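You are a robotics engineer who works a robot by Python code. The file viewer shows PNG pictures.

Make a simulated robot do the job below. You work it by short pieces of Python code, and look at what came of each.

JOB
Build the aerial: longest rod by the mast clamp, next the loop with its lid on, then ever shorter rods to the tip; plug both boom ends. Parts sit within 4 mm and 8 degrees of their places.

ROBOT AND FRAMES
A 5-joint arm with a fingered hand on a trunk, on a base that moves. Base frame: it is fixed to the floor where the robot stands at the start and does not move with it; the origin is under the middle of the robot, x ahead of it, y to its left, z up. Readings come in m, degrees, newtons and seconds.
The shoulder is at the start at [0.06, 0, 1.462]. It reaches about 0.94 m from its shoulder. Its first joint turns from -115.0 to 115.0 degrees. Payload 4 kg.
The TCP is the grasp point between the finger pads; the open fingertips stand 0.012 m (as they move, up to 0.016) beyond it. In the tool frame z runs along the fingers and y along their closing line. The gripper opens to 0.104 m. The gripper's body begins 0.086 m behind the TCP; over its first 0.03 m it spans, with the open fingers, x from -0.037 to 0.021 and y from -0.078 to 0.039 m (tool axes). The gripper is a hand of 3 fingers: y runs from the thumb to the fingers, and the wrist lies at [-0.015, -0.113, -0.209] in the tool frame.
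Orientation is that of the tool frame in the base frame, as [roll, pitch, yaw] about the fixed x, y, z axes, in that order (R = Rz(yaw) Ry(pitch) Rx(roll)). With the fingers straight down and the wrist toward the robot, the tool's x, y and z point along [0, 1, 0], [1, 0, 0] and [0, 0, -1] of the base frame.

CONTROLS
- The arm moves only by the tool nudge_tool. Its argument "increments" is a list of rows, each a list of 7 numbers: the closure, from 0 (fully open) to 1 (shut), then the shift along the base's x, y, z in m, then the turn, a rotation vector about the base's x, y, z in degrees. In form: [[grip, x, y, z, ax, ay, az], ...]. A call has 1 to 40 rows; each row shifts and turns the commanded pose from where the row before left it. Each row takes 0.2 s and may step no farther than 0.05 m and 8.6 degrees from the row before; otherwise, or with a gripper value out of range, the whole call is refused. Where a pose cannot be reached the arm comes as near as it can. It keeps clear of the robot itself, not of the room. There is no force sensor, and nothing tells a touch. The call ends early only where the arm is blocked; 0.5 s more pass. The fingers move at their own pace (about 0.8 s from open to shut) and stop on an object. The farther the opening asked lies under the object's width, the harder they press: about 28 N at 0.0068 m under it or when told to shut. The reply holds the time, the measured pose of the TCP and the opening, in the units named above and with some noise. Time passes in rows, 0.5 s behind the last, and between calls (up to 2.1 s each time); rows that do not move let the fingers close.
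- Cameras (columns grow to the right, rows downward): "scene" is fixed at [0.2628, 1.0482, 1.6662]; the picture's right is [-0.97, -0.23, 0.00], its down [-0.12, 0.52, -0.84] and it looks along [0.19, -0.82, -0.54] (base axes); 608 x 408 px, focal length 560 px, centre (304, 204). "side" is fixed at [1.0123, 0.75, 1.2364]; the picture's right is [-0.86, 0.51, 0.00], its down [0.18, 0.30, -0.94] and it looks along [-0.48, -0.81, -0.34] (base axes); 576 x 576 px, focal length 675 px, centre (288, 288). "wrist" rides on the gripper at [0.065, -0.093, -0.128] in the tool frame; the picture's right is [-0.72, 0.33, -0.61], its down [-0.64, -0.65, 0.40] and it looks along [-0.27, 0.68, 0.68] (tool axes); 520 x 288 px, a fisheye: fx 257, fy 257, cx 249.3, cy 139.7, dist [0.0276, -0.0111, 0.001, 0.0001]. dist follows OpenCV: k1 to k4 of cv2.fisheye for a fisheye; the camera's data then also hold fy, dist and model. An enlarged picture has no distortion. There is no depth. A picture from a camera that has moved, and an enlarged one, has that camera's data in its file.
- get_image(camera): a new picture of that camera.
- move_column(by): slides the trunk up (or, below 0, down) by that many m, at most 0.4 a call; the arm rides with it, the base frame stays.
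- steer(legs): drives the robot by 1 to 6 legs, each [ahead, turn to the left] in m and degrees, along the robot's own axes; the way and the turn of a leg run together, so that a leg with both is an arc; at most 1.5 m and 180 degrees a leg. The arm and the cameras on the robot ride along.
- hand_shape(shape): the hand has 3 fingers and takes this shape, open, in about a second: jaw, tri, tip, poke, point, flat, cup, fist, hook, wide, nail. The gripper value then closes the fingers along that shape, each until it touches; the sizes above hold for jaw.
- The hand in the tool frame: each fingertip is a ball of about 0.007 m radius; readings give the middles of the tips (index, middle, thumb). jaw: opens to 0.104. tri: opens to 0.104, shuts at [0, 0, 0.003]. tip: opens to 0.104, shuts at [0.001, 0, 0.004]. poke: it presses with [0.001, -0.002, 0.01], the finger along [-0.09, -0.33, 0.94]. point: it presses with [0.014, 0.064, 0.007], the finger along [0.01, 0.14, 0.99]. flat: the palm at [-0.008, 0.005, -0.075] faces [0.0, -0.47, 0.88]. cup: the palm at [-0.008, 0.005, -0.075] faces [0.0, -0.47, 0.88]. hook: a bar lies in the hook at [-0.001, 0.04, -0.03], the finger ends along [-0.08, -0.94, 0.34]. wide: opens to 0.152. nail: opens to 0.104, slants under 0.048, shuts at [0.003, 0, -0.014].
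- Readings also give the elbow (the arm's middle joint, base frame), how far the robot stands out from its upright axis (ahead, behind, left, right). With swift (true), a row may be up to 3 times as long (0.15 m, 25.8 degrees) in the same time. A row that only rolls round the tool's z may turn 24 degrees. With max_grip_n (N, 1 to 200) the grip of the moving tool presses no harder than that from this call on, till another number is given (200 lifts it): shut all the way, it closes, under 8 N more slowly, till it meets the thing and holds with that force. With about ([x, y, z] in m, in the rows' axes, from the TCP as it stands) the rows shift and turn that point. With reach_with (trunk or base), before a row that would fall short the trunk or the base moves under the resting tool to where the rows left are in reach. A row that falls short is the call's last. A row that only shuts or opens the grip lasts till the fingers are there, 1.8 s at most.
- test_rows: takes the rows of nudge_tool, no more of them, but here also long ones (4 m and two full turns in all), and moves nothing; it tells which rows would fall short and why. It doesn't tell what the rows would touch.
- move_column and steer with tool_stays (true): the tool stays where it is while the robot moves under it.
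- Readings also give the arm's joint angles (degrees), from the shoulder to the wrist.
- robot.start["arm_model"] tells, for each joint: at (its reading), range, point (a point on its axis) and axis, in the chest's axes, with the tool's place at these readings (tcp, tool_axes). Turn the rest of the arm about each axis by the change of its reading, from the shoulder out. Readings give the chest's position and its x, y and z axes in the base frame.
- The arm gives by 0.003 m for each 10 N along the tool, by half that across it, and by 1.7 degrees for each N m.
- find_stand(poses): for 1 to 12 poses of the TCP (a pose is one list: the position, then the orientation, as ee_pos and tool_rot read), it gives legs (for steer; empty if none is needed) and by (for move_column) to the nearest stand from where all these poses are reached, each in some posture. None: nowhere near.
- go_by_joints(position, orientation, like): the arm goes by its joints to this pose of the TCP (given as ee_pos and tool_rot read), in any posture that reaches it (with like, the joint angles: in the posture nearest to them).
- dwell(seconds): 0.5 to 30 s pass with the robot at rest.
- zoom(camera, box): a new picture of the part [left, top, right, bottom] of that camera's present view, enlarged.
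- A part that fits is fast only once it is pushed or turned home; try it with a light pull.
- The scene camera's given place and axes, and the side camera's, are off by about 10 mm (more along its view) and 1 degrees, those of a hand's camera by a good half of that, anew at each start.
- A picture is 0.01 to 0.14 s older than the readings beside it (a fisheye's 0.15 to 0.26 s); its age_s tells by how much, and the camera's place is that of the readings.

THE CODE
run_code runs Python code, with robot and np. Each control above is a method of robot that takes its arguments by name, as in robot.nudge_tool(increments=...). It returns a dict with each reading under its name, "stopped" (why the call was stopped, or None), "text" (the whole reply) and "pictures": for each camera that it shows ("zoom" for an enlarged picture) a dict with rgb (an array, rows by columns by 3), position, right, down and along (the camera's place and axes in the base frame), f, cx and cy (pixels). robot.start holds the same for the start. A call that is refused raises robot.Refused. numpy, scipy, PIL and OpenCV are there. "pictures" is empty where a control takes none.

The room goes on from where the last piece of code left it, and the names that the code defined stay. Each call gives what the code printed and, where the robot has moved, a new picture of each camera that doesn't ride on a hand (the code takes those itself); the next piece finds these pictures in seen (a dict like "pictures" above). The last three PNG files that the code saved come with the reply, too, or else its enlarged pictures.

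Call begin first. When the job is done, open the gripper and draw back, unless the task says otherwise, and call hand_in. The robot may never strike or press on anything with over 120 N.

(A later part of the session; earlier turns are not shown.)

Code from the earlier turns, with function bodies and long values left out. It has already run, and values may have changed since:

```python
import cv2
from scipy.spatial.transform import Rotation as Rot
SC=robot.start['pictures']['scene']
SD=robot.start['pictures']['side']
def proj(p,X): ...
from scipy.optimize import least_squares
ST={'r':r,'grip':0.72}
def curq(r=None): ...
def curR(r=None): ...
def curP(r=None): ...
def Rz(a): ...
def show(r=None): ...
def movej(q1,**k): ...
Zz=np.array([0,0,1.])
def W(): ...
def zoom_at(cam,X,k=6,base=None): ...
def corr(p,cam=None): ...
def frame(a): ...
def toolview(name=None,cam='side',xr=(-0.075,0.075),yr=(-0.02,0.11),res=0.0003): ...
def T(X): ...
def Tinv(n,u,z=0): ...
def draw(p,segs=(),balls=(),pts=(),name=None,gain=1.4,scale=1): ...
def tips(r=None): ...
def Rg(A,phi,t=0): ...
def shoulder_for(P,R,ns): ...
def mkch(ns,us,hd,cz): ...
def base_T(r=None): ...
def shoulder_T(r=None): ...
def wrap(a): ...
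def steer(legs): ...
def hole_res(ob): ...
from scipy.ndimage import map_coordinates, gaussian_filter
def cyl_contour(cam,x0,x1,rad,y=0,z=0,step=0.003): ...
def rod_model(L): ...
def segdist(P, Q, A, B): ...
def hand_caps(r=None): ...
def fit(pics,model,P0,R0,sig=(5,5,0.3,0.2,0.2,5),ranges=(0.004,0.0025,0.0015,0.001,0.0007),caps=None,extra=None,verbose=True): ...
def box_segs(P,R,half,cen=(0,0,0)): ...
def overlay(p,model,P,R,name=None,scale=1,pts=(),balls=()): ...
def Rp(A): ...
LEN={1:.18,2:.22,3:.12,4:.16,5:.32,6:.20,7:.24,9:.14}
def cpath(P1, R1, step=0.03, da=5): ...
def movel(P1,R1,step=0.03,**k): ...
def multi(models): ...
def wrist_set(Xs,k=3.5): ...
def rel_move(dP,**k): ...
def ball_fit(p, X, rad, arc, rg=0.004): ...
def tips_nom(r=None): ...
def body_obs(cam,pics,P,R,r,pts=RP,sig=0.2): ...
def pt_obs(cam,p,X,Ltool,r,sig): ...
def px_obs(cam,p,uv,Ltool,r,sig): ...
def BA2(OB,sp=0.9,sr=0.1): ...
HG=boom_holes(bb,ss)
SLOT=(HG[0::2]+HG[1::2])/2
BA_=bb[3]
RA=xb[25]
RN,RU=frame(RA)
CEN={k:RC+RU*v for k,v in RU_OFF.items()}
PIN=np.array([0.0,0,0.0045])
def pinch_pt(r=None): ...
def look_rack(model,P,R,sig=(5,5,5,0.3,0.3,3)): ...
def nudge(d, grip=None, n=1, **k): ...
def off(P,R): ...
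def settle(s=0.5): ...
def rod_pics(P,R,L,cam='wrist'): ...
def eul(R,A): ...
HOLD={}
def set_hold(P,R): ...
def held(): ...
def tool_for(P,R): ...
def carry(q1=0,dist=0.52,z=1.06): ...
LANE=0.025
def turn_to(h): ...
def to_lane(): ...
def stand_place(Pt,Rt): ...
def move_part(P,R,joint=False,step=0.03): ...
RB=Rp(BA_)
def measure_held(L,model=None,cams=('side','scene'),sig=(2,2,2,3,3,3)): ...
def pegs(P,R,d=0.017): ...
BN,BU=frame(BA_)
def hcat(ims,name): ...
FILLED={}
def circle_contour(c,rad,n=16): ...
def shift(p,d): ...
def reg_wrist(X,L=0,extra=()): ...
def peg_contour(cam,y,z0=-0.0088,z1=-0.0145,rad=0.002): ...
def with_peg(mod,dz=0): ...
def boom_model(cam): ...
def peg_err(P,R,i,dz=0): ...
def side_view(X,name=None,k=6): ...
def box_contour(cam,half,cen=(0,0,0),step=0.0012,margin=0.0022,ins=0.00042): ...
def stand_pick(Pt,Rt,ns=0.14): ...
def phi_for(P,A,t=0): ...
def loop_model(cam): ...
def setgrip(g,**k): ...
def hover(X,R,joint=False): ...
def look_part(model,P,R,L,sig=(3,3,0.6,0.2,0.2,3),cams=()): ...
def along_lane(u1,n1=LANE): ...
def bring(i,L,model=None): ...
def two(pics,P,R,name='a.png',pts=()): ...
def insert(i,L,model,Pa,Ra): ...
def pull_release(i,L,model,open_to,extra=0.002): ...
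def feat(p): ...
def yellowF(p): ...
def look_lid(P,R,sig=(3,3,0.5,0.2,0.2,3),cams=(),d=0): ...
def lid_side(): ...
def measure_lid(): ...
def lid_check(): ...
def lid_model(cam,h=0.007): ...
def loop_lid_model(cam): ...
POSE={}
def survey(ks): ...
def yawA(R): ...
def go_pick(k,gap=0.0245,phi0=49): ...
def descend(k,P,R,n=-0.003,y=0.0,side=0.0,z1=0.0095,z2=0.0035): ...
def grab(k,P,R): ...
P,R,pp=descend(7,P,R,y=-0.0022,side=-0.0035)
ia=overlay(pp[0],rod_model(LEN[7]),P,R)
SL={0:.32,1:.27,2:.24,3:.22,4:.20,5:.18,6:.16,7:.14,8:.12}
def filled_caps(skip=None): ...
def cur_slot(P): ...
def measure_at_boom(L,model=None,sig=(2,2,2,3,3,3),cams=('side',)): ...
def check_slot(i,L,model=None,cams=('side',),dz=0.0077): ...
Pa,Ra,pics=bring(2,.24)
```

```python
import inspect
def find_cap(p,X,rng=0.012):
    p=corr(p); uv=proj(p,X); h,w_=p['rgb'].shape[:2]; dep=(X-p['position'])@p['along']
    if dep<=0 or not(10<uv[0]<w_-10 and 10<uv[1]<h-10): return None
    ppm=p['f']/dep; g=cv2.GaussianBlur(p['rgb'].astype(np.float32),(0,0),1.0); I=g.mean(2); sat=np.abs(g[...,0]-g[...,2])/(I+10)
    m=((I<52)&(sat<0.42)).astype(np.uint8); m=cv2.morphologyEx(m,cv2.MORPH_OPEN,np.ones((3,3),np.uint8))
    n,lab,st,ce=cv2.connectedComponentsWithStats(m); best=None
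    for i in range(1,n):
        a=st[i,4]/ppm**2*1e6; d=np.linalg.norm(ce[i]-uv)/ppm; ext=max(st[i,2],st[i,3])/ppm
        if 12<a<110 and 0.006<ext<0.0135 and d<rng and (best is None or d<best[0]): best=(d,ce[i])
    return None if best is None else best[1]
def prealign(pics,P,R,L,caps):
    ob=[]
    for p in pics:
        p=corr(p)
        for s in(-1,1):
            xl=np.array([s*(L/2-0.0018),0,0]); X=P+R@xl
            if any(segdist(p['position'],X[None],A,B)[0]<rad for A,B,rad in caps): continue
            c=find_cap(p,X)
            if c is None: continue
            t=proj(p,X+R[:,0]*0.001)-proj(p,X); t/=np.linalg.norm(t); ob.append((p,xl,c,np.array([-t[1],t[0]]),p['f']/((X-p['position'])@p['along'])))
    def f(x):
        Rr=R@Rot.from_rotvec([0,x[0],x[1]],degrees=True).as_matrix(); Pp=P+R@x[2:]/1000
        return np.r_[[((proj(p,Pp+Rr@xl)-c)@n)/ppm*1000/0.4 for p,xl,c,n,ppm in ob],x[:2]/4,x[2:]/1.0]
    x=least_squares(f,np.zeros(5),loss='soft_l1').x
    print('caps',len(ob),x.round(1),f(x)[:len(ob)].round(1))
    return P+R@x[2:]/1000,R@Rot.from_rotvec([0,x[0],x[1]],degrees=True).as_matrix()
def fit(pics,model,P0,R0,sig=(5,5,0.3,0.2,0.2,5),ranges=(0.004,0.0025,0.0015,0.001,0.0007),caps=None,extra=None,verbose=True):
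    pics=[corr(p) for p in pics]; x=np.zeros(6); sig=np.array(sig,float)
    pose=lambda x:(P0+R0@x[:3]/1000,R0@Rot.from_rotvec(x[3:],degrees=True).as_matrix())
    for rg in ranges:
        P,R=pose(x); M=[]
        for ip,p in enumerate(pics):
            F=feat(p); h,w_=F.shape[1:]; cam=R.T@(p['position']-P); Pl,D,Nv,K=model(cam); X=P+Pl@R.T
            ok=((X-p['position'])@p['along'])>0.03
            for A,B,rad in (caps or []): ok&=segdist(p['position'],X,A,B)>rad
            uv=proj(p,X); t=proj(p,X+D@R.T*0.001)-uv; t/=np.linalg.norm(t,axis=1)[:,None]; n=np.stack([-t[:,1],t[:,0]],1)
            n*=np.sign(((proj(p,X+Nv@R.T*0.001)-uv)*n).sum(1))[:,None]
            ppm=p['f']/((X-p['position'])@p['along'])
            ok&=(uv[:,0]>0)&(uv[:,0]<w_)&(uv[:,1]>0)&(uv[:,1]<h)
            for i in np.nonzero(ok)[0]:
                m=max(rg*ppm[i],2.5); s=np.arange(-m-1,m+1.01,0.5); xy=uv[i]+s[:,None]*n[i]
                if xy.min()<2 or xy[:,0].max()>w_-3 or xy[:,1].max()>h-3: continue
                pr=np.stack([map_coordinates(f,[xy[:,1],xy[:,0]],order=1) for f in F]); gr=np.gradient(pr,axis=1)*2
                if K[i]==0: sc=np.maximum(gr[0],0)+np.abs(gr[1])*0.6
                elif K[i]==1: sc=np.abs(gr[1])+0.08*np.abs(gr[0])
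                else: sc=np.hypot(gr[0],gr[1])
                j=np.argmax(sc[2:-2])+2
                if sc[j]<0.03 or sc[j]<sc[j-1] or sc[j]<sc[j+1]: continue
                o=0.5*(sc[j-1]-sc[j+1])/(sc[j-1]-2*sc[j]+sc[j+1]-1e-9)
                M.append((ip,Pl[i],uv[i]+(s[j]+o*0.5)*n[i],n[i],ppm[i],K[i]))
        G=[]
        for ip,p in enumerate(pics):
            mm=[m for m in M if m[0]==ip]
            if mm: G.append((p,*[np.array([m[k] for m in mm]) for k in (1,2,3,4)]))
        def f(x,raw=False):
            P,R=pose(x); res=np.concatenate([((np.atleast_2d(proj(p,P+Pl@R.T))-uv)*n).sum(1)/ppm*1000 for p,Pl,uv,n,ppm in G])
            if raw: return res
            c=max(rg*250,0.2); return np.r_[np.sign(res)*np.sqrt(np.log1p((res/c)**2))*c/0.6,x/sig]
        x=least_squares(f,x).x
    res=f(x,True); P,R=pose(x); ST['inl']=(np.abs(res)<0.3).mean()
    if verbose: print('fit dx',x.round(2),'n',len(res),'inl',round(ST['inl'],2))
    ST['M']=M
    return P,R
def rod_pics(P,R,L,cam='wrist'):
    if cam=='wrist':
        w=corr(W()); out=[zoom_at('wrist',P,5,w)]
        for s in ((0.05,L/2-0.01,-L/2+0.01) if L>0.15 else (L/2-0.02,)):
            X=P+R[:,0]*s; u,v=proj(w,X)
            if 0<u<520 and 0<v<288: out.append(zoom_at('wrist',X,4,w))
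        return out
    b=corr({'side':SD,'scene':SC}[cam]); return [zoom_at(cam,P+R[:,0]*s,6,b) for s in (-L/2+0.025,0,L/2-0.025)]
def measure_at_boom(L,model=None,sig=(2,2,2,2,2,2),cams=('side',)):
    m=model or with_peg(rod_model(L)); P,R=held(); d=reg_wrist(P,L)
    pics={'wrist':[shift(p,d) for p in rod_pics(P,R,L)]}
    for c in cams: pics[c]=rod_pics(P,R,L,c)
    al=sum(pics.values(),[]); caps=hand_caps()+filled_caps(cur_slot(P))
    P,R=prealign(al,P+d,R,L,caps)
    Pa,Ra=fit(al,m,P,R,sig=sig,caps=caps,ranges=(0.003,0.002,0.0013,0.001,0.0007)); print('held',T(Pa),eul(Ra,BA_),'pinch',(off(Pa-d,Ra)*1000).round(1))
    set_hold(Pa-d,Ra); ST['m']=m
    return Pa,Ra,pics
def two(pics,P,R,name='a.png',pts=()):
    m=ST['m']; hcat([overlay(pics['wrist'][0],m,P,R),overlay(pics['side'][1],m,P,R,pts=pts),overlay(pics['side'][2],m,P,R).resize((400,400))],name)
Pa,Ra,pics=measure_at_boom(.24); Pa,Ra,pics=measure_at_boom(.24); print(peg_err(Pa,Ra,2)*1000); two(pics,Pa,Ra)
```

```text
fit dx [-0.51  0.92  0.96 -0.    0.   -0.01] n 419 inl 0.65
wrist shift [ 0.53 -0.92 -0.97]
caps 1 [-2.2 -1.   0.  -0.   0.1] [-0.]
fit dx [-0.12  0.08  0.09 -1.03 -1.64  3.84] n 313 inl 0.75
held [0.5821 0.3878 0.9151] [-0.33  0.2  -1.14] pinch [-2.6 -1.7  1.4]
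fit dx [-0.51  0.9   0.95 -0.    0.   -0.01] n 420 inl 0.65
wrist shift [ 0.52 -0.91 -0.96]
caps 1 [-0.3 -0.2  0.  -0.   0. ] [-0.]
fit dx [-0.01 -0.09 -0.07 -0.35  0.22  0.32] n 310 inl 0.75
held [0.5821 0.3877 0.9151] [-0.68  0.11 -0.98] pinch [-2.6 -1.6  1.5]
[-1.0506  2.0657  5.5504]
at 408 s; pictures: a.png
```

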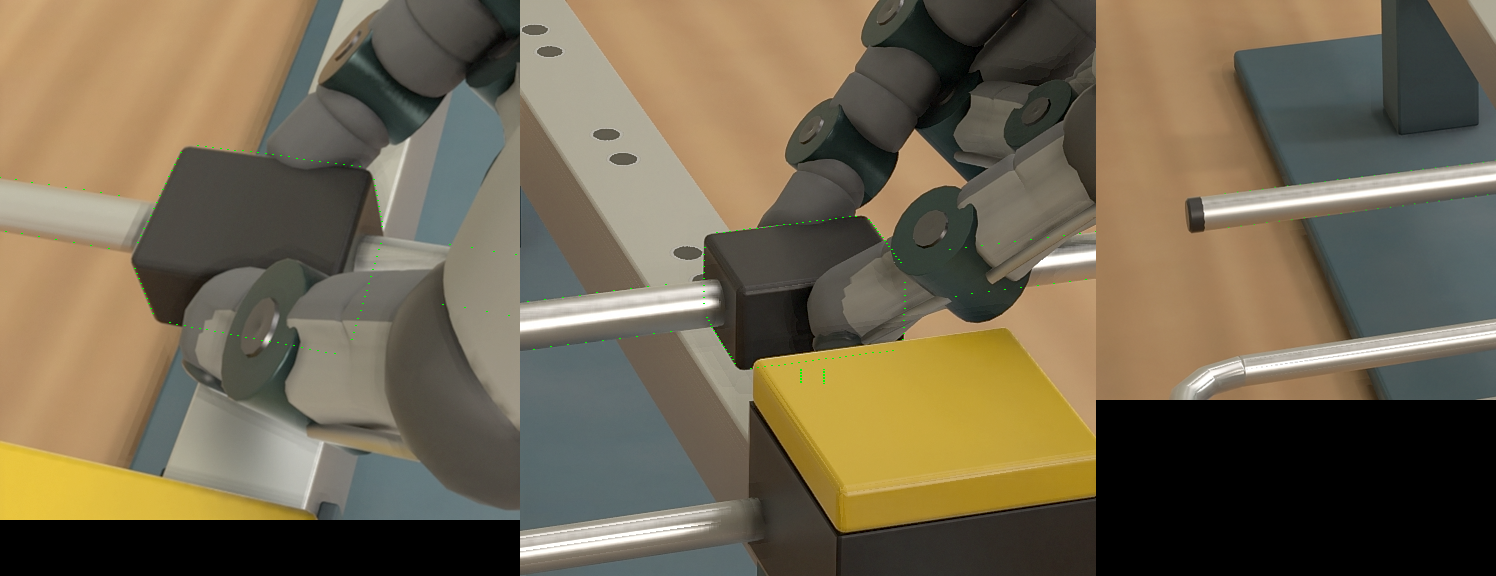

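```python
m=rod_model(.24)
Pa,Ra,pics,ok=insert(2,.24,m,Pa,Ra); two(pics,Pa,Ra,'b.png'); print(ok)
if ok: print(pull_release(2,.24,m,0.75))
```

```text
fit dx [ 0.47 -0.29 -0.44  0.01  0.   -0.02] n 440 inl 0.64
wrist shift [-0.43  0.3   0.47]
caps 1 [ 0.1  0.   0.   0.  -0. ] [0.]
fit dx [ 1.1  -1.63 -1.82 -0.11  0.04 -0.21] n 309 inl 0.76
held [0.5841 0.3856 0.911 ] [-0.79  0.21 -1.16] pinch [-3.7 -0.   3.3]
PEGS [ 0.8917 -0.02    1.4695]
fit dx [-0.36  0.8   0.58  0.    0.   -0.01] n 468 inl 0.67
wrist shift [ 0.38 -0.8  -0.58]
caps 1 [-0.1 -0.1  0.  -0.   0. ] [-0.]
fit dx [-2.5   0.81  0.61 -0.14  0.3   0.25] n 302 inl 0.72
held [0.5831 0.3855 0.9061] [-1.06  0.38 -1.04] pinch [-1.2 -0.8  2.7]
PEGS in [-0.1312 -0.2678 -3.3691]
t 413.8 stop None P [0.6542, 0.2286, 0.905] rot [178.3, -50.2, -15.4] gap 0.0178 q [-42.6  59.5  80.  -19.5  62.3] base [0.2666, 0.9509, -104.3] cz 1.1309
fit dx [ 0.85 -0.22 -1.02  0.02  0.   -0.01] n 537 inl 0.68
wrist shift [-0.84  0.22  1.08]
caps 1 [ 0.9  0.5  0.   0.  -0. ] [0.]
fit dx [ 2.3  -0.05 -0.39 -0.13 -1.29  2.55] n 306 inl 0.75
held [0.5828 0.3851 0.9   ] [-1.03 -0.01  1.91] pinch [-3.6 -0.6  3.2]
PEGS home [-0.3292 -0.5964 -9.469 ]
True
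hand rose 7.3
fit dx [ 0.01 -0.05  0.4   0.22 -0.2   0.3 ] n 122 inl 0.81
slot 3 off [ 0.01 -0.05  0.4 ] [ 0.22 -0.2   0.3 ]
t 422.4 stop None P [0.655, 0.2298, 0.9716] rot [178.4, -50.1, -15.4] gap 0.0249 q [-42.7  51.6  82.6 -14.1  62.4] base [0.2666, 0.951, -104.3] cz 1.1309
fit dx [ 0.06 -0.09  0.36  0.33 -0.18  0.3 ] n 171 inl 0.91
slot 3 off [ 0.06 -0.09  0.36] [ 0.33 -0.18  0.3 ]
True
at 422 s; pictures: scene, side, b.png, a.png
```

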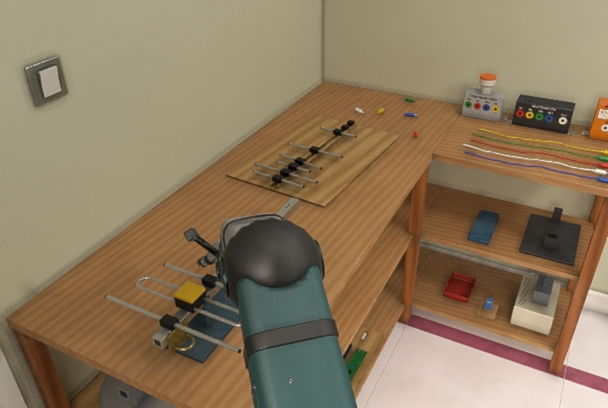

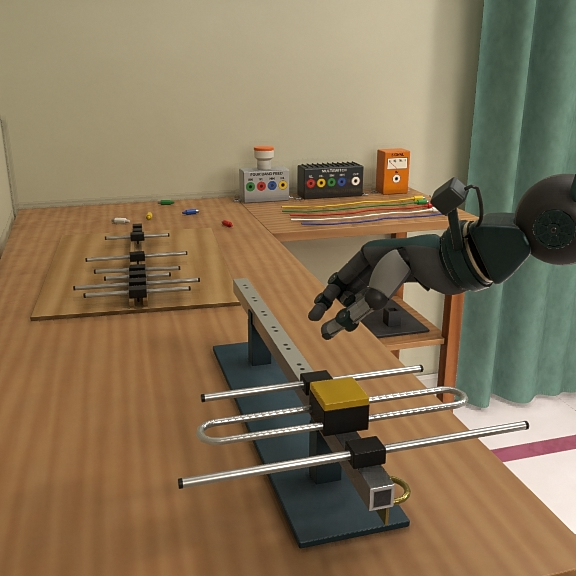

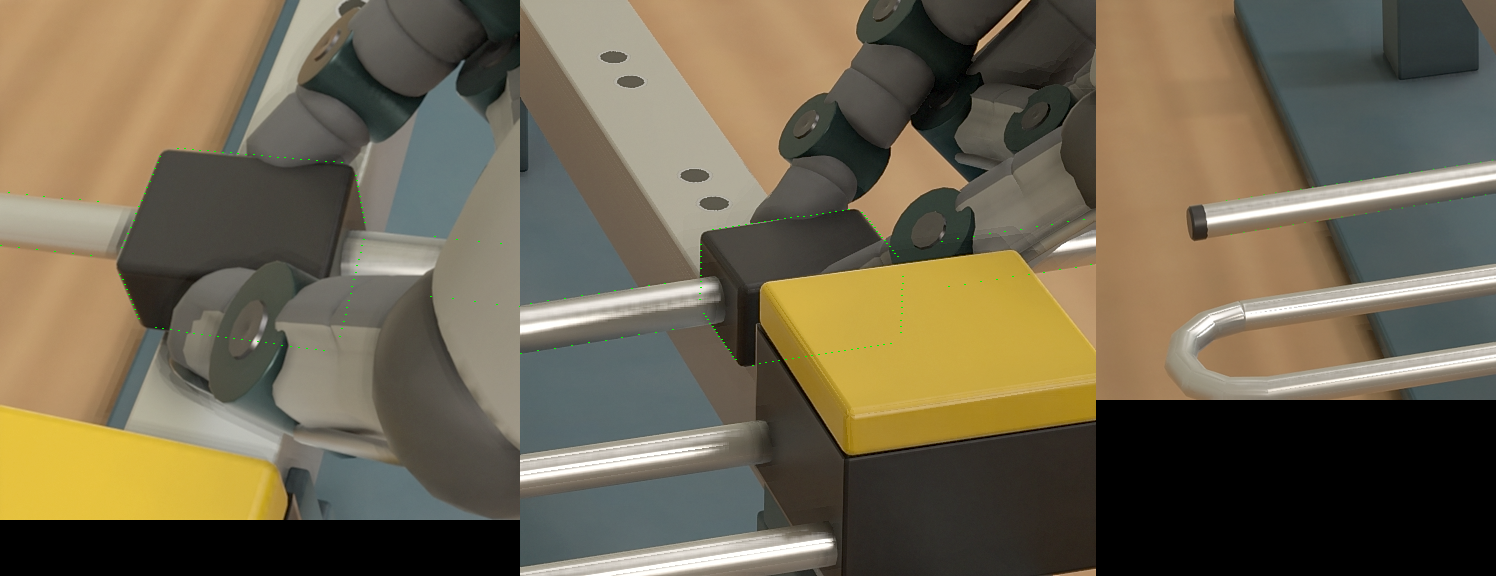

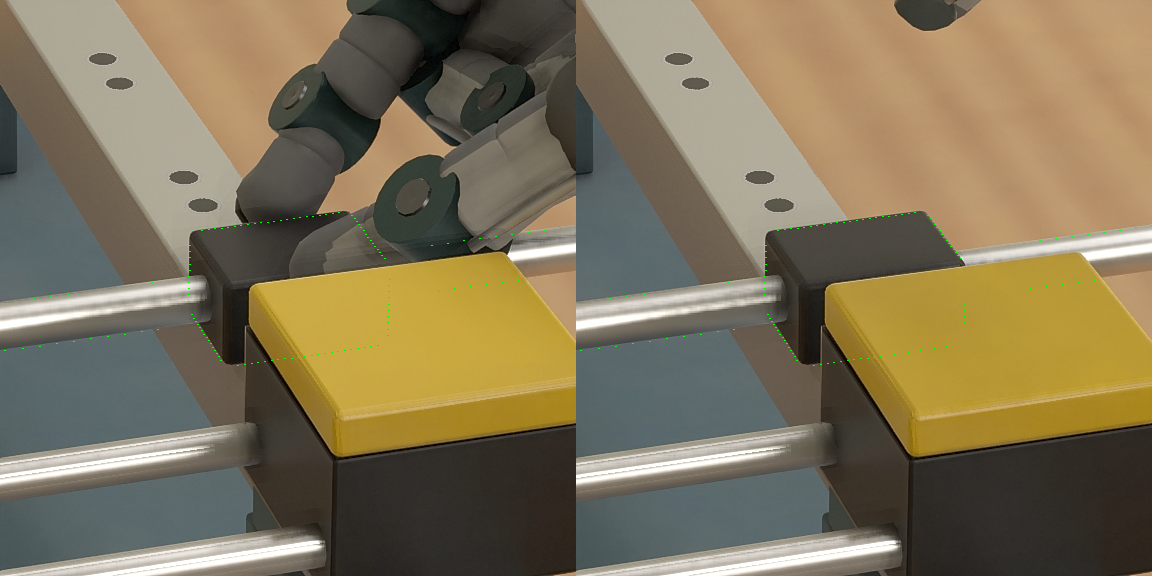

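```python
def measure_held(L,model=None,cams=('side','scene'),sig=(2,2,2,3,3,3)):
    m=model or rod_model(L); P,R=held(); pics={'wrist':rod_pics(P,R,L)}
    for c in cams: pics[c]=rod_pics(P,R,L,c)
    al=sum(pics.values(),[]); caps=hand_caps(); P,R=prealign(al,P,R,L,caps)
    Pa,Ra=fit(al,m,P,R,sig=sig,caps=caps); print('held',T(Pa),eul(Ra,BA_),'pinch',(off(Pa,Ra)*1000).round(1))
    return Pa,Ra,pics
nudge([0,0,0.04],n=2); carry(); survey([1,2,3,4,6,9])
P,R,pp=go_pick(2,gap=0.0245,phi0=49)
P,R,pp=descend(2,P,R,n=-0.004,z2=0.004); ia=overlay(pp[0],rod_model(LEN[2]),P,R); ia.save('a.png')
```

```text
t 429.0 stop None P [0.164, 0.376, 1.0616] rot [178.5, -50.2, -57.9] gap 0.0249 q [ -0.2   9.5 137.4 -26.8  62.5] base [0.2666, 0.951, -104.3] cz 1.1309
1 [-0.1 -0.1 -0. ] [ 0.04  0.1  -0.1 ]
2 [-0.2 -0.  -0. ] [0.02 0.09 0.01]
3 [-0.1 -0.1 -0. ] [0.02 0.05 0.25]
4 [0.1 2.5 0.1] [ 0.01  0.06 -3.99]
6 [ 0.8 -1.6  0. ] [ 0.03 -0.06  2.17]
9 [ 0.1 -0.4 -0. ] [ 0.02  0.09 -0.48]
want shoulder [0.14  0.426] 0.6438545828709203
steer [[0.561, 0.0]] -> [  0.0236   0.4181 -90.57  ] None t 432.5
steer [[0.0, 90.57]] -> [0.0236 0.4191 1.53  ] None t 436.6
steer [[0.056, 0.0]] -> [0.0783 0.4195 1.33  ] None t 438.0
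shoulder [0.1383 0.4208 1.1307]
phi 49.98511486184629
[-0.0711  0.1427 -0.2649]
t 445.3 stop None P [0.6486, -0.3595, 0.8517] rot [179.6, -49.8, -18.3] gap 0.0274 q [50.5 77.1 52.  -8.3 62.8] base [0.1796, 0.3889, -13.1] cz 1.1307
fit dx [ 0.06 -0.63 -0.04 -0.   -0.   -0.11] n 147 inl 0.95
part [ 0.6565 -0.3624  0.8278] [ 0.02  0.09 -0.09] pinch [-5.04  0.25 21.03] tool y in part [ 0.002 -1.     0.005]
fit dx [-0.09  0.53 -0.06 -0.   -0.01 -0.02] n 143 inl 1.0
part [ 0.6566 -0.3619  0.8277] [ 0.01  0.08 -0.11] pinch [-3.35 -2.18 14.3 ] tool y in part [ 0.003 -1.     0.005]
fit dx [ 1.07  0.2  -0.05 -0.01  0.    0.2 ] n 150 inl 0.98
part [ 0.6577 -0.3621  0.8276] [0.01 0.08 0.09] pinch [-4.15  0.24  9.94] tool y in part [-0.004 -1.     0.007]
fit dx [-0.39  0.13 -0.05 -0.01 -0.   -0.69] n 151 inl 0.99
part [ 0.6574 -0.3618  0.8276] [ 0.    0.08 -0.6 ] pinch [-4.38  0.37  2.39] tool y in part [ 0.008 -1.     0.006]
at 450 s; pictures: scene, side, a.png
```

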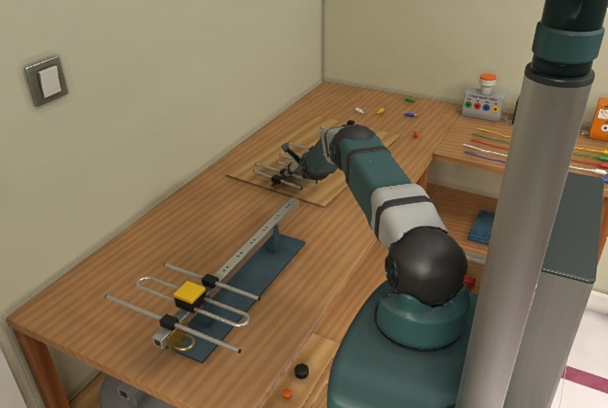

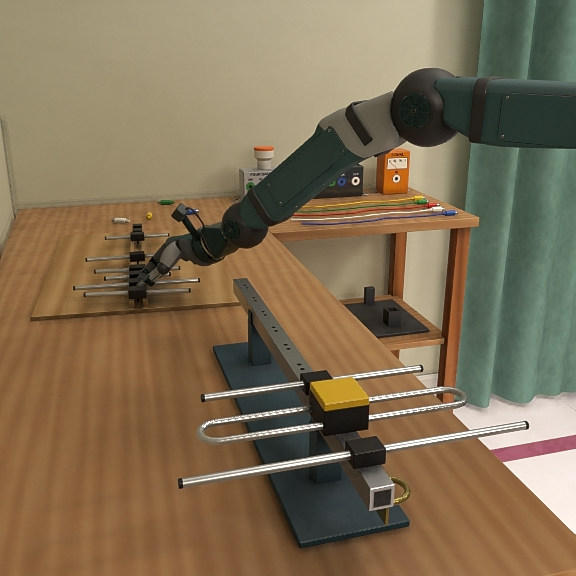

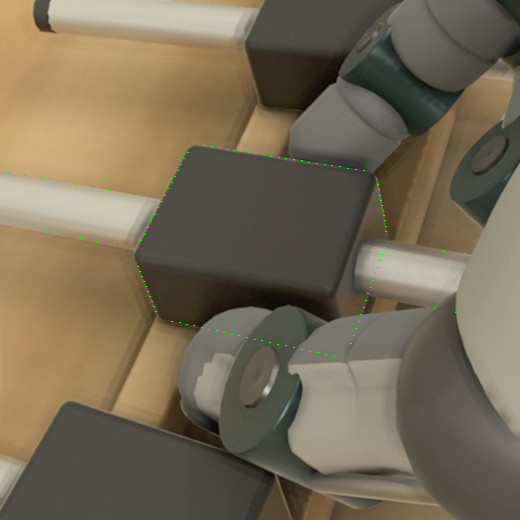

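```python
hcat(grab(2,P,R),'b.png')
assert np.abs(off(*held())).max()<0.009 and ST['r']['finger_gap']>0.012 and ST['inl']>0.5
Pa,Ra,pics=bring(3,.22); two(pics,Pa,Ra)
```

```text
t 451.9 stop None P [0.6502, -0.359, 0.8328] rot [179.5, -49.8, -18.3] gap 0.015 q [50.4 79.9 49.6 -8.8 62.8] base [0.1796, 0.3889, -13.1] cz 1.1307
fit dx [ 0.61  1.41 -0.07 -0.34  0.15  2.62] n 141 inl 0.94
part [ 0.6585 -0.3604  0.8275] [-0.33  0.24  2.02] pinch [-4.93 -1.2   2.34] tool y in part [-0.036 -0.999 -0.   ]
t 455.7 stop None P [0.65, -0.3592, 0.9137] rot [179.6, -49.9, -18.2] gap 0.0143 q [50.4 69.2 57.1 -5.5 62.8] base [0.1796, 0.3889, -13.1] cz 1.1307
caps 6 [-3.9  0.1 -0.   8.1  4.6] [ 0.4 -0.  -2.9 -0.5  0.3  0.6]
fit dx [ 1.5  -5.86 -1.41  4.44 -5.66  6.36] n 617 inl 0.55
held [ 0.7291 -0.1829  0.9118] [ 3.45 -9.57  4.29] pinch [-6.9 -2.7  0.4]
[ 3.45 -9.57  8.54]
t 462.1 stop None P [0.754, 0.2916, 1.0599] rot [179.9, -50.1, 31.5] gap 0.0136 q [  0.2   9.6 137.4 -26.2  63.1] base [0.1796, 0.3889, -13.1] cz 1.1307
want shoulder [0.025  1.1869] 0.8268299512168115
steer [[-0.054, 0.0]] -> [0.024  0.4187 1.43  ] None t 463.2
steer [[0.0, -91.498]] -> [  0.0255   0.4194 -89.67  ] None t 467.4
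steer [[-0.497, 0.0]] -> [  0.021   0.915 -89.47 ] None t 470.4
steer [[0.0, -1.213]] -> [  0.0207   0.9154 -90.57  ] None t 471.1
steer [[-0.331, 0.0]] -> [  0.0233   1.2467 -90.27  ] None t 473.5
shoulder [0.023  1.1867 1.1303] wanted [0.023  1.1903]
Traceback (most recent call last):
  File "code65", line 4, in <module>
    Pa,Ra,pics=bring(3,.22); two(pics,Pa,Ra)
               ~~~~~^^^^^^^
  File "code47", line 17, in bring
    move_part(SLOT[i]+Zz*0.11,RB,joint=True); move_part(SLOT[i]+Zz*0.045,RB); settle(1.0)
    ~~~~~~~~~^^^^^^^^^^^^^^^^^^^^^^^^^^^^^^^
  File "code35", line 5, in move_part
    q,e,eo=ik(Pt,Rt); assert e<0.001; ps=jpath(q); assert min(p[2] for p,_ in ps)>min(Pt[2],curP()[2])-0.01; movej(q,da=5)
                             ^^^^^^^
AssertionError
at 477 s; pictures: scene, side, b.png
```

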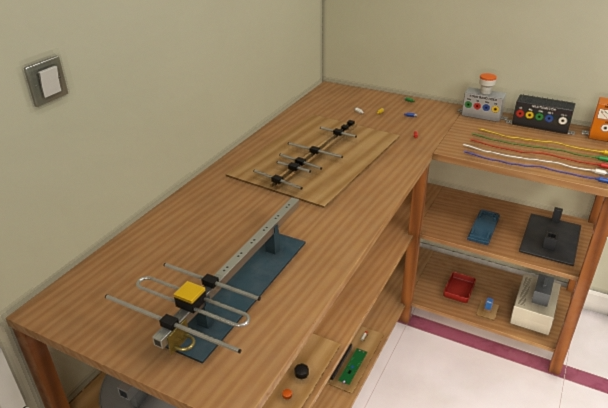

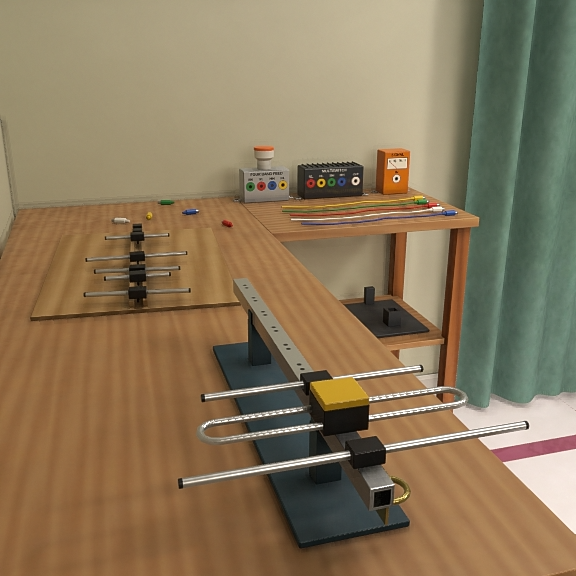

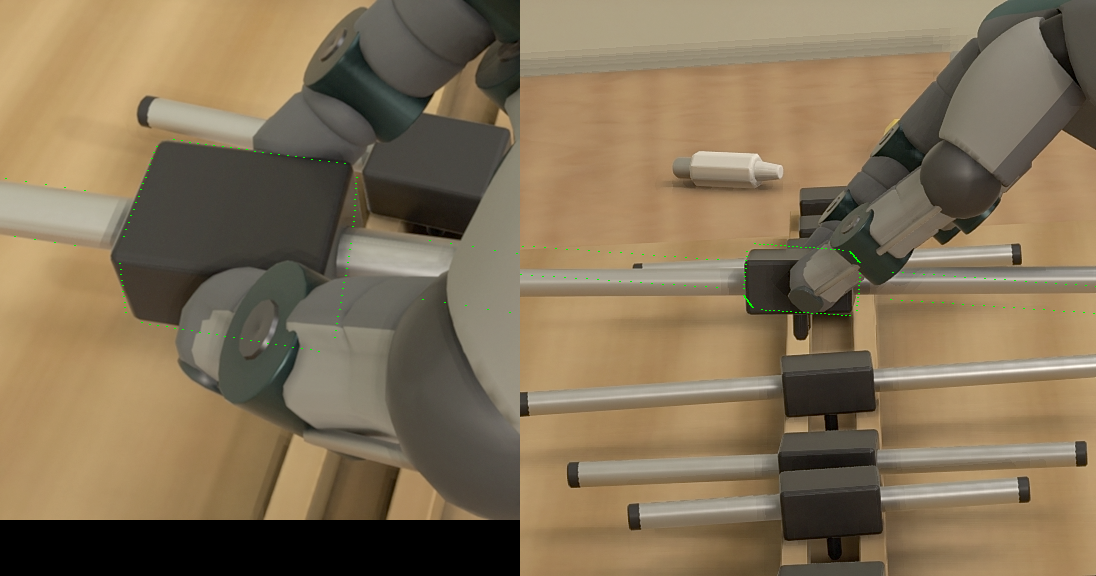

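```python
def nominal_hold(phi,pin):
    HOLD['R']=Rg(0,phi).T@Rp(0); HOLD['p']=PIN-HOLD['R']@np.array(pin)
nominal_hold(50,(-0.005,-0.001,0.002)); show()
P,R=held(); m=rod_model(.22); pw=rod_pics(P,R,.22)
Pw,Rw=fit(pw,m,P,R,sig=(1,1,1,1,2,2),caps=hand_caps()); print((off(Pw,Rw)*1000), Rot.from_matrix(R.T@Rw).as_rotvec(degrees=True))
hcat([overlay(p,m,Pw,Rw) for p in pw[:3]],'a.png')
Pt,Rt=tool_for(SLOT[3]+Zz*0.008,RB); print(shoulder_for(Pt,Rt,LANE))
```

```text
t 476.5 stop None P [0.6046, 0.7092, 1.0596] rot [179.8, -50.0, -16.1] gap 0.0136 q [-43.9   9.5 137.5 -26.2  63.1] base [0.3353, 1.2017, -104.7] cz 1.1307
fit dx [-0.25  1.03 -0.62  0.12 -2.21  0.75] n 170 inl 0.96
[-4.6686 -1.9667  2.8037] [ 0.121  -2.2073  0.7481]
(array([0.025 , 0.8154]), np.float64(0.5321128939264469))
at 477 s; pictures: a.png
```

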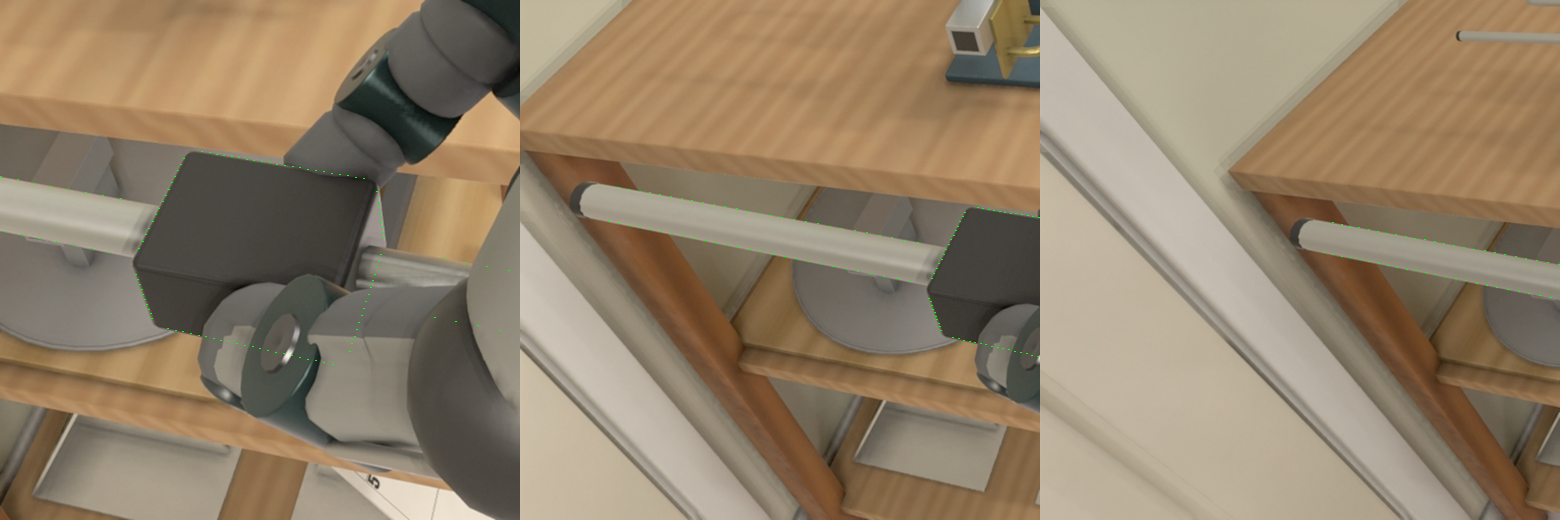

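```python
def wrist_hold(L,phi,pin):
    nominal_hold(phi,pin); P,R=held(); m=rod_model(L); pw=rod_pics(P,R,L)
    Pw,Rw=fit(pw,m,P,R,sig=(1,1,1,0.7,1.5,1.5),caps=hand_caps()); dr=Rot.from_matrix(R.T@Rw).as_rotvec(degrees=True); print('in hand',(off(Pw,Rw)*1000).round(1),dr.round(1))
    assert ST['inl']>0.7 and np.abs(dr).max()<5
    set_hold(Pw,Rw); return overlay(pw[0],m,Pw,Rw)
def bring(i,L,model=None,do_carry=True):
    Pt,Rt=tool_for(SLOT[i]+Zz*0.008,RB); s,d=shoulder_for(Pt,Rt,LANE); assert d<0.65,d
    if do_carry: carry()
    stand_place(Pt,Rt)
    q=curq(); q[0]=-44; movej(q,da=5)
    move_part(SLOT[i]+Zz*0.11,RB,joint=True); move_part(SLOT[i]+Zz*0.045,RB); settle(1.0)
    Pa,Ra,pics=measure_at_boom(L,model=model); assert np.abs(eul(Ra,BA_)).max()<6 and ST['inl']>0.6
    move_part(SLOT[i]+Zz*0.022,RB,step=0.01); settle(1.0); show()
    Pa,Ra,pics=measure_at_boom(L,model=model); print('pegs',peg_err(Pa,Ra,i)*1000)
    return Pa,Ra,pics
def prealign(pics,P,R,L,caps): return P,R
set_hold(Pw,Rw)
Pa,Ra,pics=bring(3,.22,do_carry=False); two(pics,Pa,Ra)
```

```text
want shoulder [0.025  0.8478] 0.558840894146945
steer [[0.339, 0.0]] -> [  0.0225   0.907  -90.37  ] None t 479.0
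shoulder [0.0221 0.847  1.131 ] wanted [0.0221 0.8508]
orientation left over [ 0.04 -0.07  0.13]
orientation left over [ 0.02 -0.03  0.05]
fit dx [ 1.54  0.24  0.68 -0.01  0.    0.02] n 270 inl 0.69
wrist shift [-1.61 -0.25 -0.71]
fit dx [ 1.96  0.67  2.26  0.56 -0.2   0.21] n 357 inl 0.83
held [0.5842 0.3296 0.9385] [ 0.62 -0.31  0.36] pinch [-6.6 -2.6  0.6]
orientation left over [ 0.11 -0.2   0.37]
t 485.6 stop None P [0.6342, 0.1751, 0.9189] rot [179.6, -47.4, -14.6] gap 0.0136 q [-44.1  55.2  84.2 -17.   60.9] base [0.2494, 0.8734, -104.8] cz 1.1314
fit dx [ 0.26 -0.57 -0.45  0.01  0.   -0.01] n 492 inl 0.72
wrist shift [-0.22  0.58  0.48]
fit dx [ 0.22  0.12 -1.33  0.54  0.08 -0.08] n 354 inl 0.74
held [0.5805 0.331  0.9144] [0.97 0.27 0.36] pinch [-6.9 -2.7  1.9]
pegs [-2.7402  0.8145  4.9163]
at 486 s; pictures: scene, side, a.png
```

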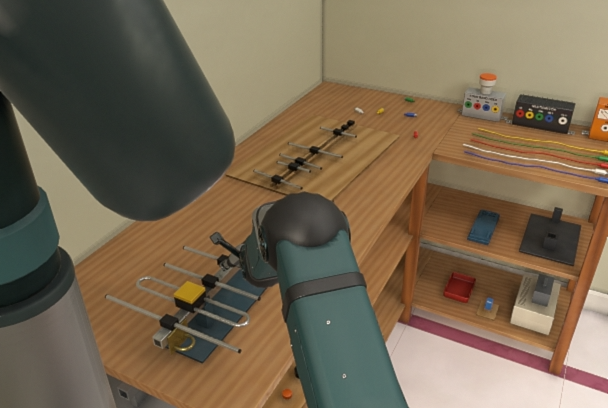

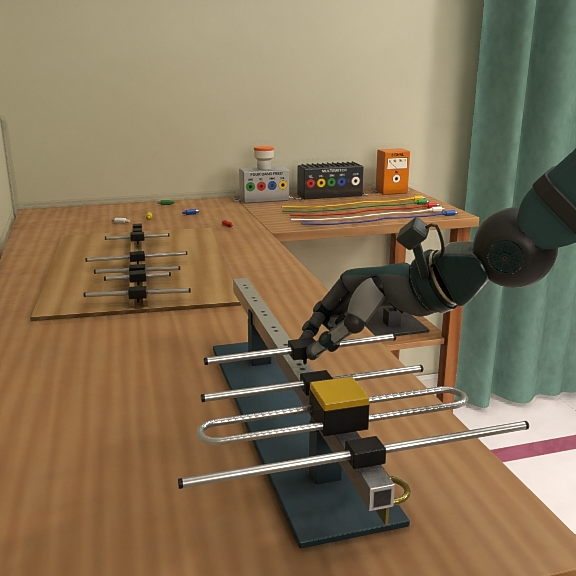

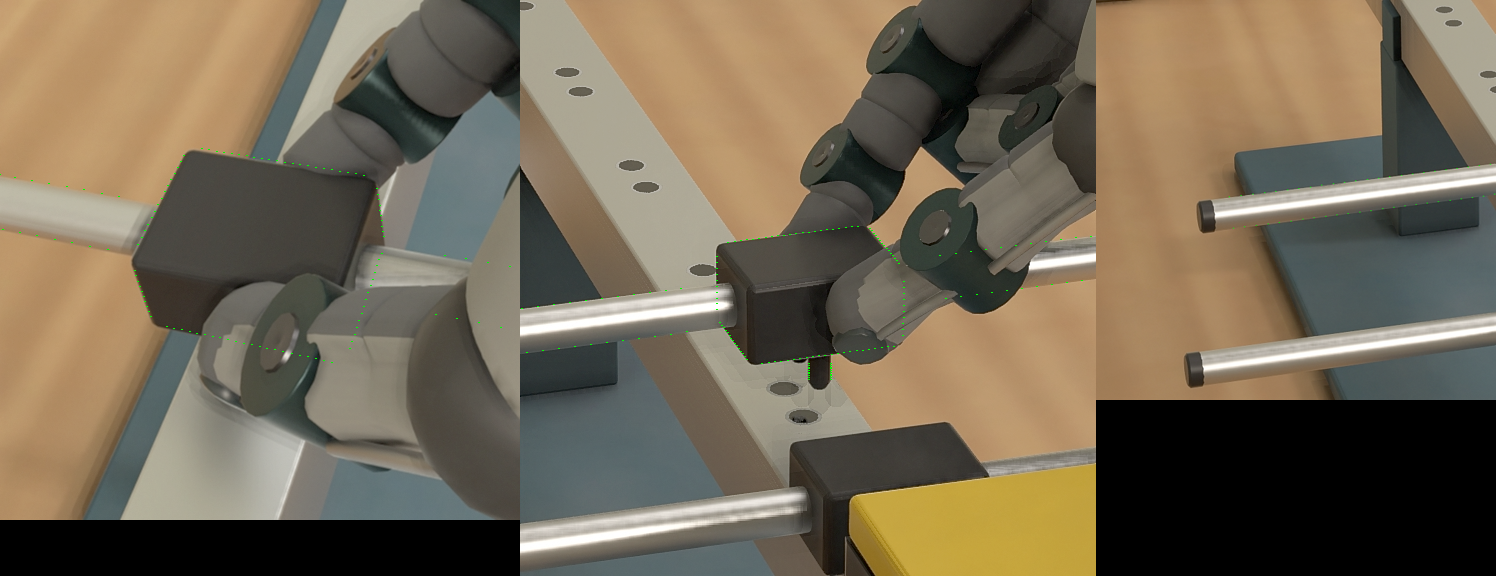

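```python
def pull_release(i,L,model,open_to,extra=0.002):
    nudge([0,0,-extra],n=2); settle(0.5); z0=curP()[2]
    nudge([0,0,extra+0.0015],n=2)
    setgrip(1.0,max_grip_n=3); 
    nudge([0,0,0.0045],n=4); settle(0.8); print('hand rose',round((curP()[2]-z0)*1000,1))
    Pa,Ra,pp=check_slot(i,L,model); dz=(Pa-SLOT[i])[2]-0.0077
    ia=overlay(pp[1],model,SLOT[i]+Zz*0.0077,RB)
    if dz>0.0012: print('CAME UP'); ia.save('a.png'); return False
    setgrip(open_to); nudge([0,0,0.06],n=4); settle(0.6); show()
    Pa,Ra,pp=check_slot(i,L,model); hcat([ia,overlay(pp[1],model,SLOT[i]+Zz*0.0077,RB)],'a.png')
    FILLED[i]=model; return True
m=rod_model(.22)
Pa,Ra,pics,ok=insert(3,.22,m,Pa,Ra); print(ok)
if ok: print(pull_release(3,.22,m,0.73))
else: two(pics,Pa,Ra,'b.png')
```

```text
fit dx [ 0.76  0.66 -0.4   0.01  0.   -0.  ] n 490 inl 0.69
wrist shift [-0.76 -0.66  0.42]
fit dx [0.53 0.64 0.24 0.84 2.61 0.23] n 170 inl 0.61
held [0.5834 0.3302 0.911 ] [1.82 2.78 0.76] pinch [-7.5 -3.3  1.4]
PEGS [-0.5693  0.3027  1.5484]
fit dx [ 0.48 -0.73 -0.26  0.01  0.   -0.01] n 497 inl 0.72
wrist shift [-0.45  0.73  0.31]
fit dx [-1.92 -2.47  0.37  0.26 -1.42  1.96] n 173 inl 0.57
held [0.5831 0.3293 0.9068] [2.14 1.29 2.67] pinch [-5.6 -0.6  1.2]
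PEGS in [-0.4144 -0.5025 -2.6924]
t 491.1 stop None P [0.6375, 0.1751, 0.9041] rot [178.9, -47.8, -14.0] gap 0.0142 q [-44.2  57.5  82.9 -18.3  60.9] base [0.2494, 0.8734, -104.8] cz 1.1314
fit dx [-0.09  0.07  0.76 -0.    0.    0.  ] n 562 inl 0.71
wrist shift [ 0.08 -0.07 -0.77]
fit dx [ 0.19  0.66  1.35  0.35 -1.16 -1.96] n 338 inl 0.72
held [0.5828 0.3299 0.9004] [ 1.99 -0.09  0.64] pinch [-5.7 -1.5 -0.1]
PEGS home [-0.2672  0.0286 -9.073 ]
True
hand rose 2.0
fit dx [ 0.06 -0.06  0.47  0.51 -0.12  0.91] n 153 inl 0.86
slot 4 off [ 0.06 -0.06  0.47] [ 0.5  -0.12  0.91]
t 498.6 stop None P [0.6397, 0.1746, 0.9684] rot [179.4, -47.6, -14.4] gap 0.0265 q [-44.2  49.9  84.8 -12.4  60.9] base [0.2494, 0.8734, -104.8] cz 1.1298
fit dx [ 0.08 -0.1   0.42  0.57 -0.09  0.73] n 229 inl 0.88
slot 4 off [ 0.08 -0.1   0.42] [ 0.57 -0.09  0.73]
True
at 499 s; pictures: scene, side, a.png
```

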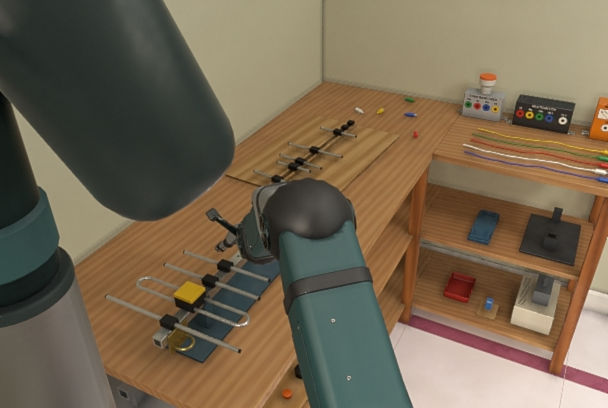

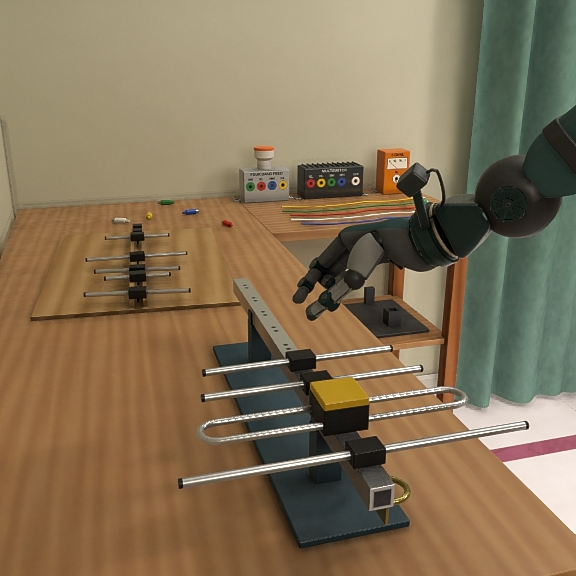

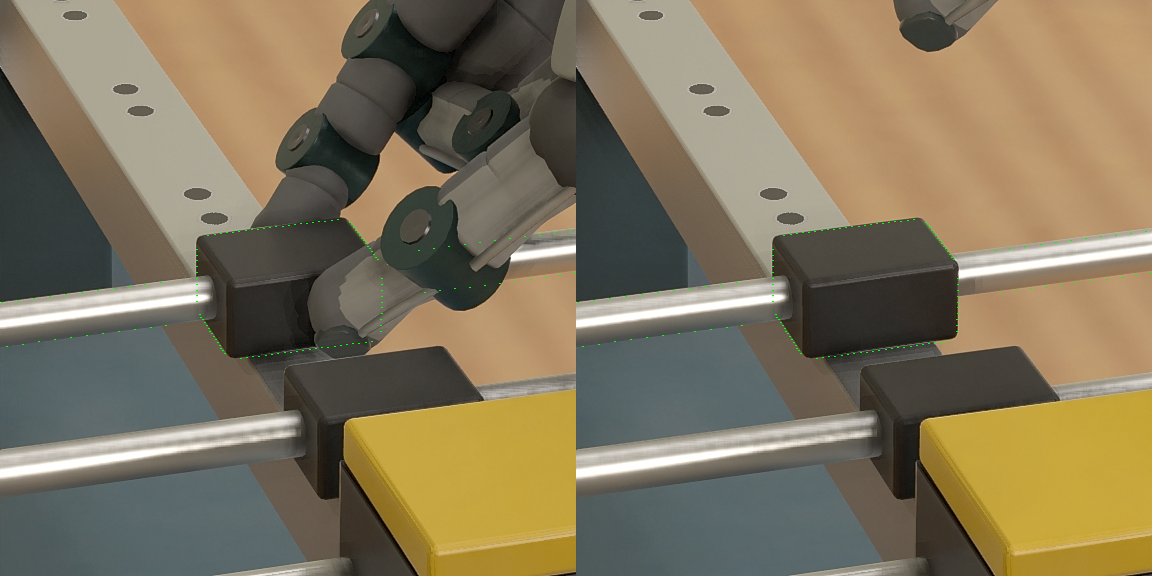

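```python
def pick_free(k,gap=0.030,y=0.0,side=0.0):
    m=rod_model(LEN[k]); P,R,pp=go_pick(k,gap=gap); assert ST['inl']>0.8
    phi=np.degrees(np.arccos(-curR()[2,2]))
    if side==0:
        nudge(R@(np.array([-0.002,y,0.011])-off(P,R)),n=3); settle(0.6)
        P,R,pp=look_part(m,P,R,LEN[k],sig=(3,3,0.3,0.2,0.2,3))
        nudge(R@(np.array([-0.002,y,0.004])-off(P,R)),n=3); settle(0.6)
        P,R,pp=look_part(m,P,R,LEN[k],sig=(3,3,0.3,0.2,0.2,3))
    else: P,R,pp=descend(k,P,R,n=-0.002,y=y,side=side,z2=0.004)
    o=off(P,R); assert 0.001<o[2]<0.0058 and abs(o[0])<0.007,o
    ia=overlay(pp[0],m,P,R)
    setgrip(1.0,max_grip_n=18); settle(0.6)
    nudge([0,0,0.03],n=6); nudge([0,0,0.05],n=4); settle(1.0); show()
    ib=wrist_hold(LEN[k],phi,(o[0],-0.001,o[2])); hcat([ia,ib],'b.png')
nudge([0,0,0.04],n=2); carry(); survey([1,3,4,6,9])
pick_free(6)
Pa,Ra,pics=bring(4,.20); two(pics,Pa,Ra)
```

```text
t 504.9 stop None P [0.1376, 0.3048, 1.0603] rot [179.3, -47.8, -58.4] gap 0.0265 q [  0.    9.  136.6 -23.5  60.8] base [0.2494, 0.8734, -104.8] cz 1.1298
1 [ 0.2  3.1 -0. ] [ 0.05  0.17 -4.95]
3 [ 0.1 -1.1 -0. ] [0.05 0.05 1.35]
4 [-0.   2.6  0.1] [ 0.02  0.08 -4.01]
6 [ 0.8 -1.6  0. ] [ 0.05 -0.09  2.19]
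9 [ 0.1 -0.5 -0.1] [ 0.03  0.14 -0.6 ]
want shoulder [0.14   0.1975] 0.5934797428373692
steer [[0.426, 0.0]] -> [  0.0204   0.4876 -90.27  ] None t 507.7
steer [[0.0, 1.17]] -> [  0.0205   0.4881 -88.77  ] None t 508.4
steer [[0.291, 0.0]] -> [  0.0277   0.1962 -88.67  ] None t 510.7
steer [[0.0, 88.67]] -> [ 0.0271  0.1961 -0.17  ] None t 514.9
steer [[0.053, 0.0]] -> [ 0.0815  0.1974 -0.37  ] None t 516.0
shoulder [0.1415 0.197  1.1295]
phi 49.43447613812957
[-0.0987  0.1832 -0.3399]
t 523.8 stop None P [0.5948, -0.5196, 0.855] rot [179.7, -49.3, -16.5] gap 0.0272 q [ 47.   68.1  71.  -17.9  62.5] base [0.1285, 0.1675, -14.8] cz 1.13
fit dx [ 0.18  0.82 -0.06 -0.   -0.   -0.43] n 155 inl 0.94
part [ 0.6038 -0.522   0.8278] [ 0.04 -0.09  1.76] pinch [-5.84 -0.25 24.3 ] tool y in part [ 0.003 -1.     0.004]
fit dx [-0.17 -0.3  -0.07 -0.    0.   -0.04] n 160 inl 0.97
part [ 0.6035 -0.5223  0.8277] [ 0.04 -0.08  1.72] pinch [-1.62 -1.63 10.27] tool y in part [ 0.008 -1.     0.002]
fit dx [-0.22  0.1  -0.1  -0.    0.    0.09] n 170 inl 0.89
part [ 0.6033 -0.5221  0.8276] [ 0.03 -0.08  1.81] pinch [-1.01  1.1   2.37] tool y in part [ 0.006 -1.     0.002]
t 533.1 stop None P [0.5985, -0.5185, 0.9152] rot [-179.9, -49.5, -16.5] gap 0.0128 q [ 46.7  60.5  74.6 -13.9  62.7] base [0.1285, 0.1675, -14.8] cz 1.13
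fit dx [ 1.98  1.68  0.4  -0.07 -0.1   1.21] n 185 inl 0.97
in hand [-3.  -2.6  2. ] [-0.1 -0.1  1.2]
t 538.8 stop None P [0.6999, 0.0601, 1.0592] rot [179.9, -49.3, 30.2] gap 0.0128 q [  0.1   9.9 136.6 -25.2  62.5] base [0.1285, 0.1675, -14.8] cz 1.13
want shoulder [0.025 0.789] 0.5554768863554704
steer [[-0.055, 0.0]] -> [0.0227 0.1957 0.03  ] None t 540.0
steer [[0.0, -90.228]] -> [  0.024    0.1971 -89.57  ] None t 544.1
steer [[-0.391, 0.0]] -> [  0.023    0.5953 -90.27  ] None t 546.8
steer [[-0.254, 0.0]] -> [  0.023   0.854 -89.57 ] None t 548.9
shoulder [0.0235 0.794  1.1308] wanted [0.0235 0.7906]
orientation left over [-0.01  0.02 -0.04]
orientation left over [ 0.05 -0.09  0.18]
fit dx [-0.29 -0.17  0.54 -0.01 -0.    0.03] n 241 inl 0.75
wrist shift [ 0.17  0.16 -0.6 ]
fit dx [ 0.58  0.62  1.62  1.06 -2.06 -0.31] n 342 inl 0.79
held [0.5835 0.2751 0.9377] [ 0.87 -2.15 -0.28] pinch [-3.6 -3.2  0.5]
orientation left over [ 0.25 -0.45  0.81]
t 558.1 stop None P [0.6239, 0.1201, 0.9176] rot [178.9, -47.7, -13.9] gap 0.0127 q [-43.6  55.5  84.  -17.6  60.6] base [0.2333, 0.8223, -104.0] cz 1.1306
fit dx [ 0.63 -1.72 -1.09  0.    0.    0.01] n 410 inl 0.68
wrist shift [-0.69  1.72  1.11]
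fit dx [ 1.87 -0.62 -0.61  0.26 -0.04  0.1 ] n 342 inl 0.74
held [0.5824 0.2761 0.9146] [ 0.54 -0.59  0.66] pinch [-5.5 -2.6  1.2]
pegs [-0.645   0.8771  5.0911]
at 558 s; pictures: scene, side, b.png, a.png
```

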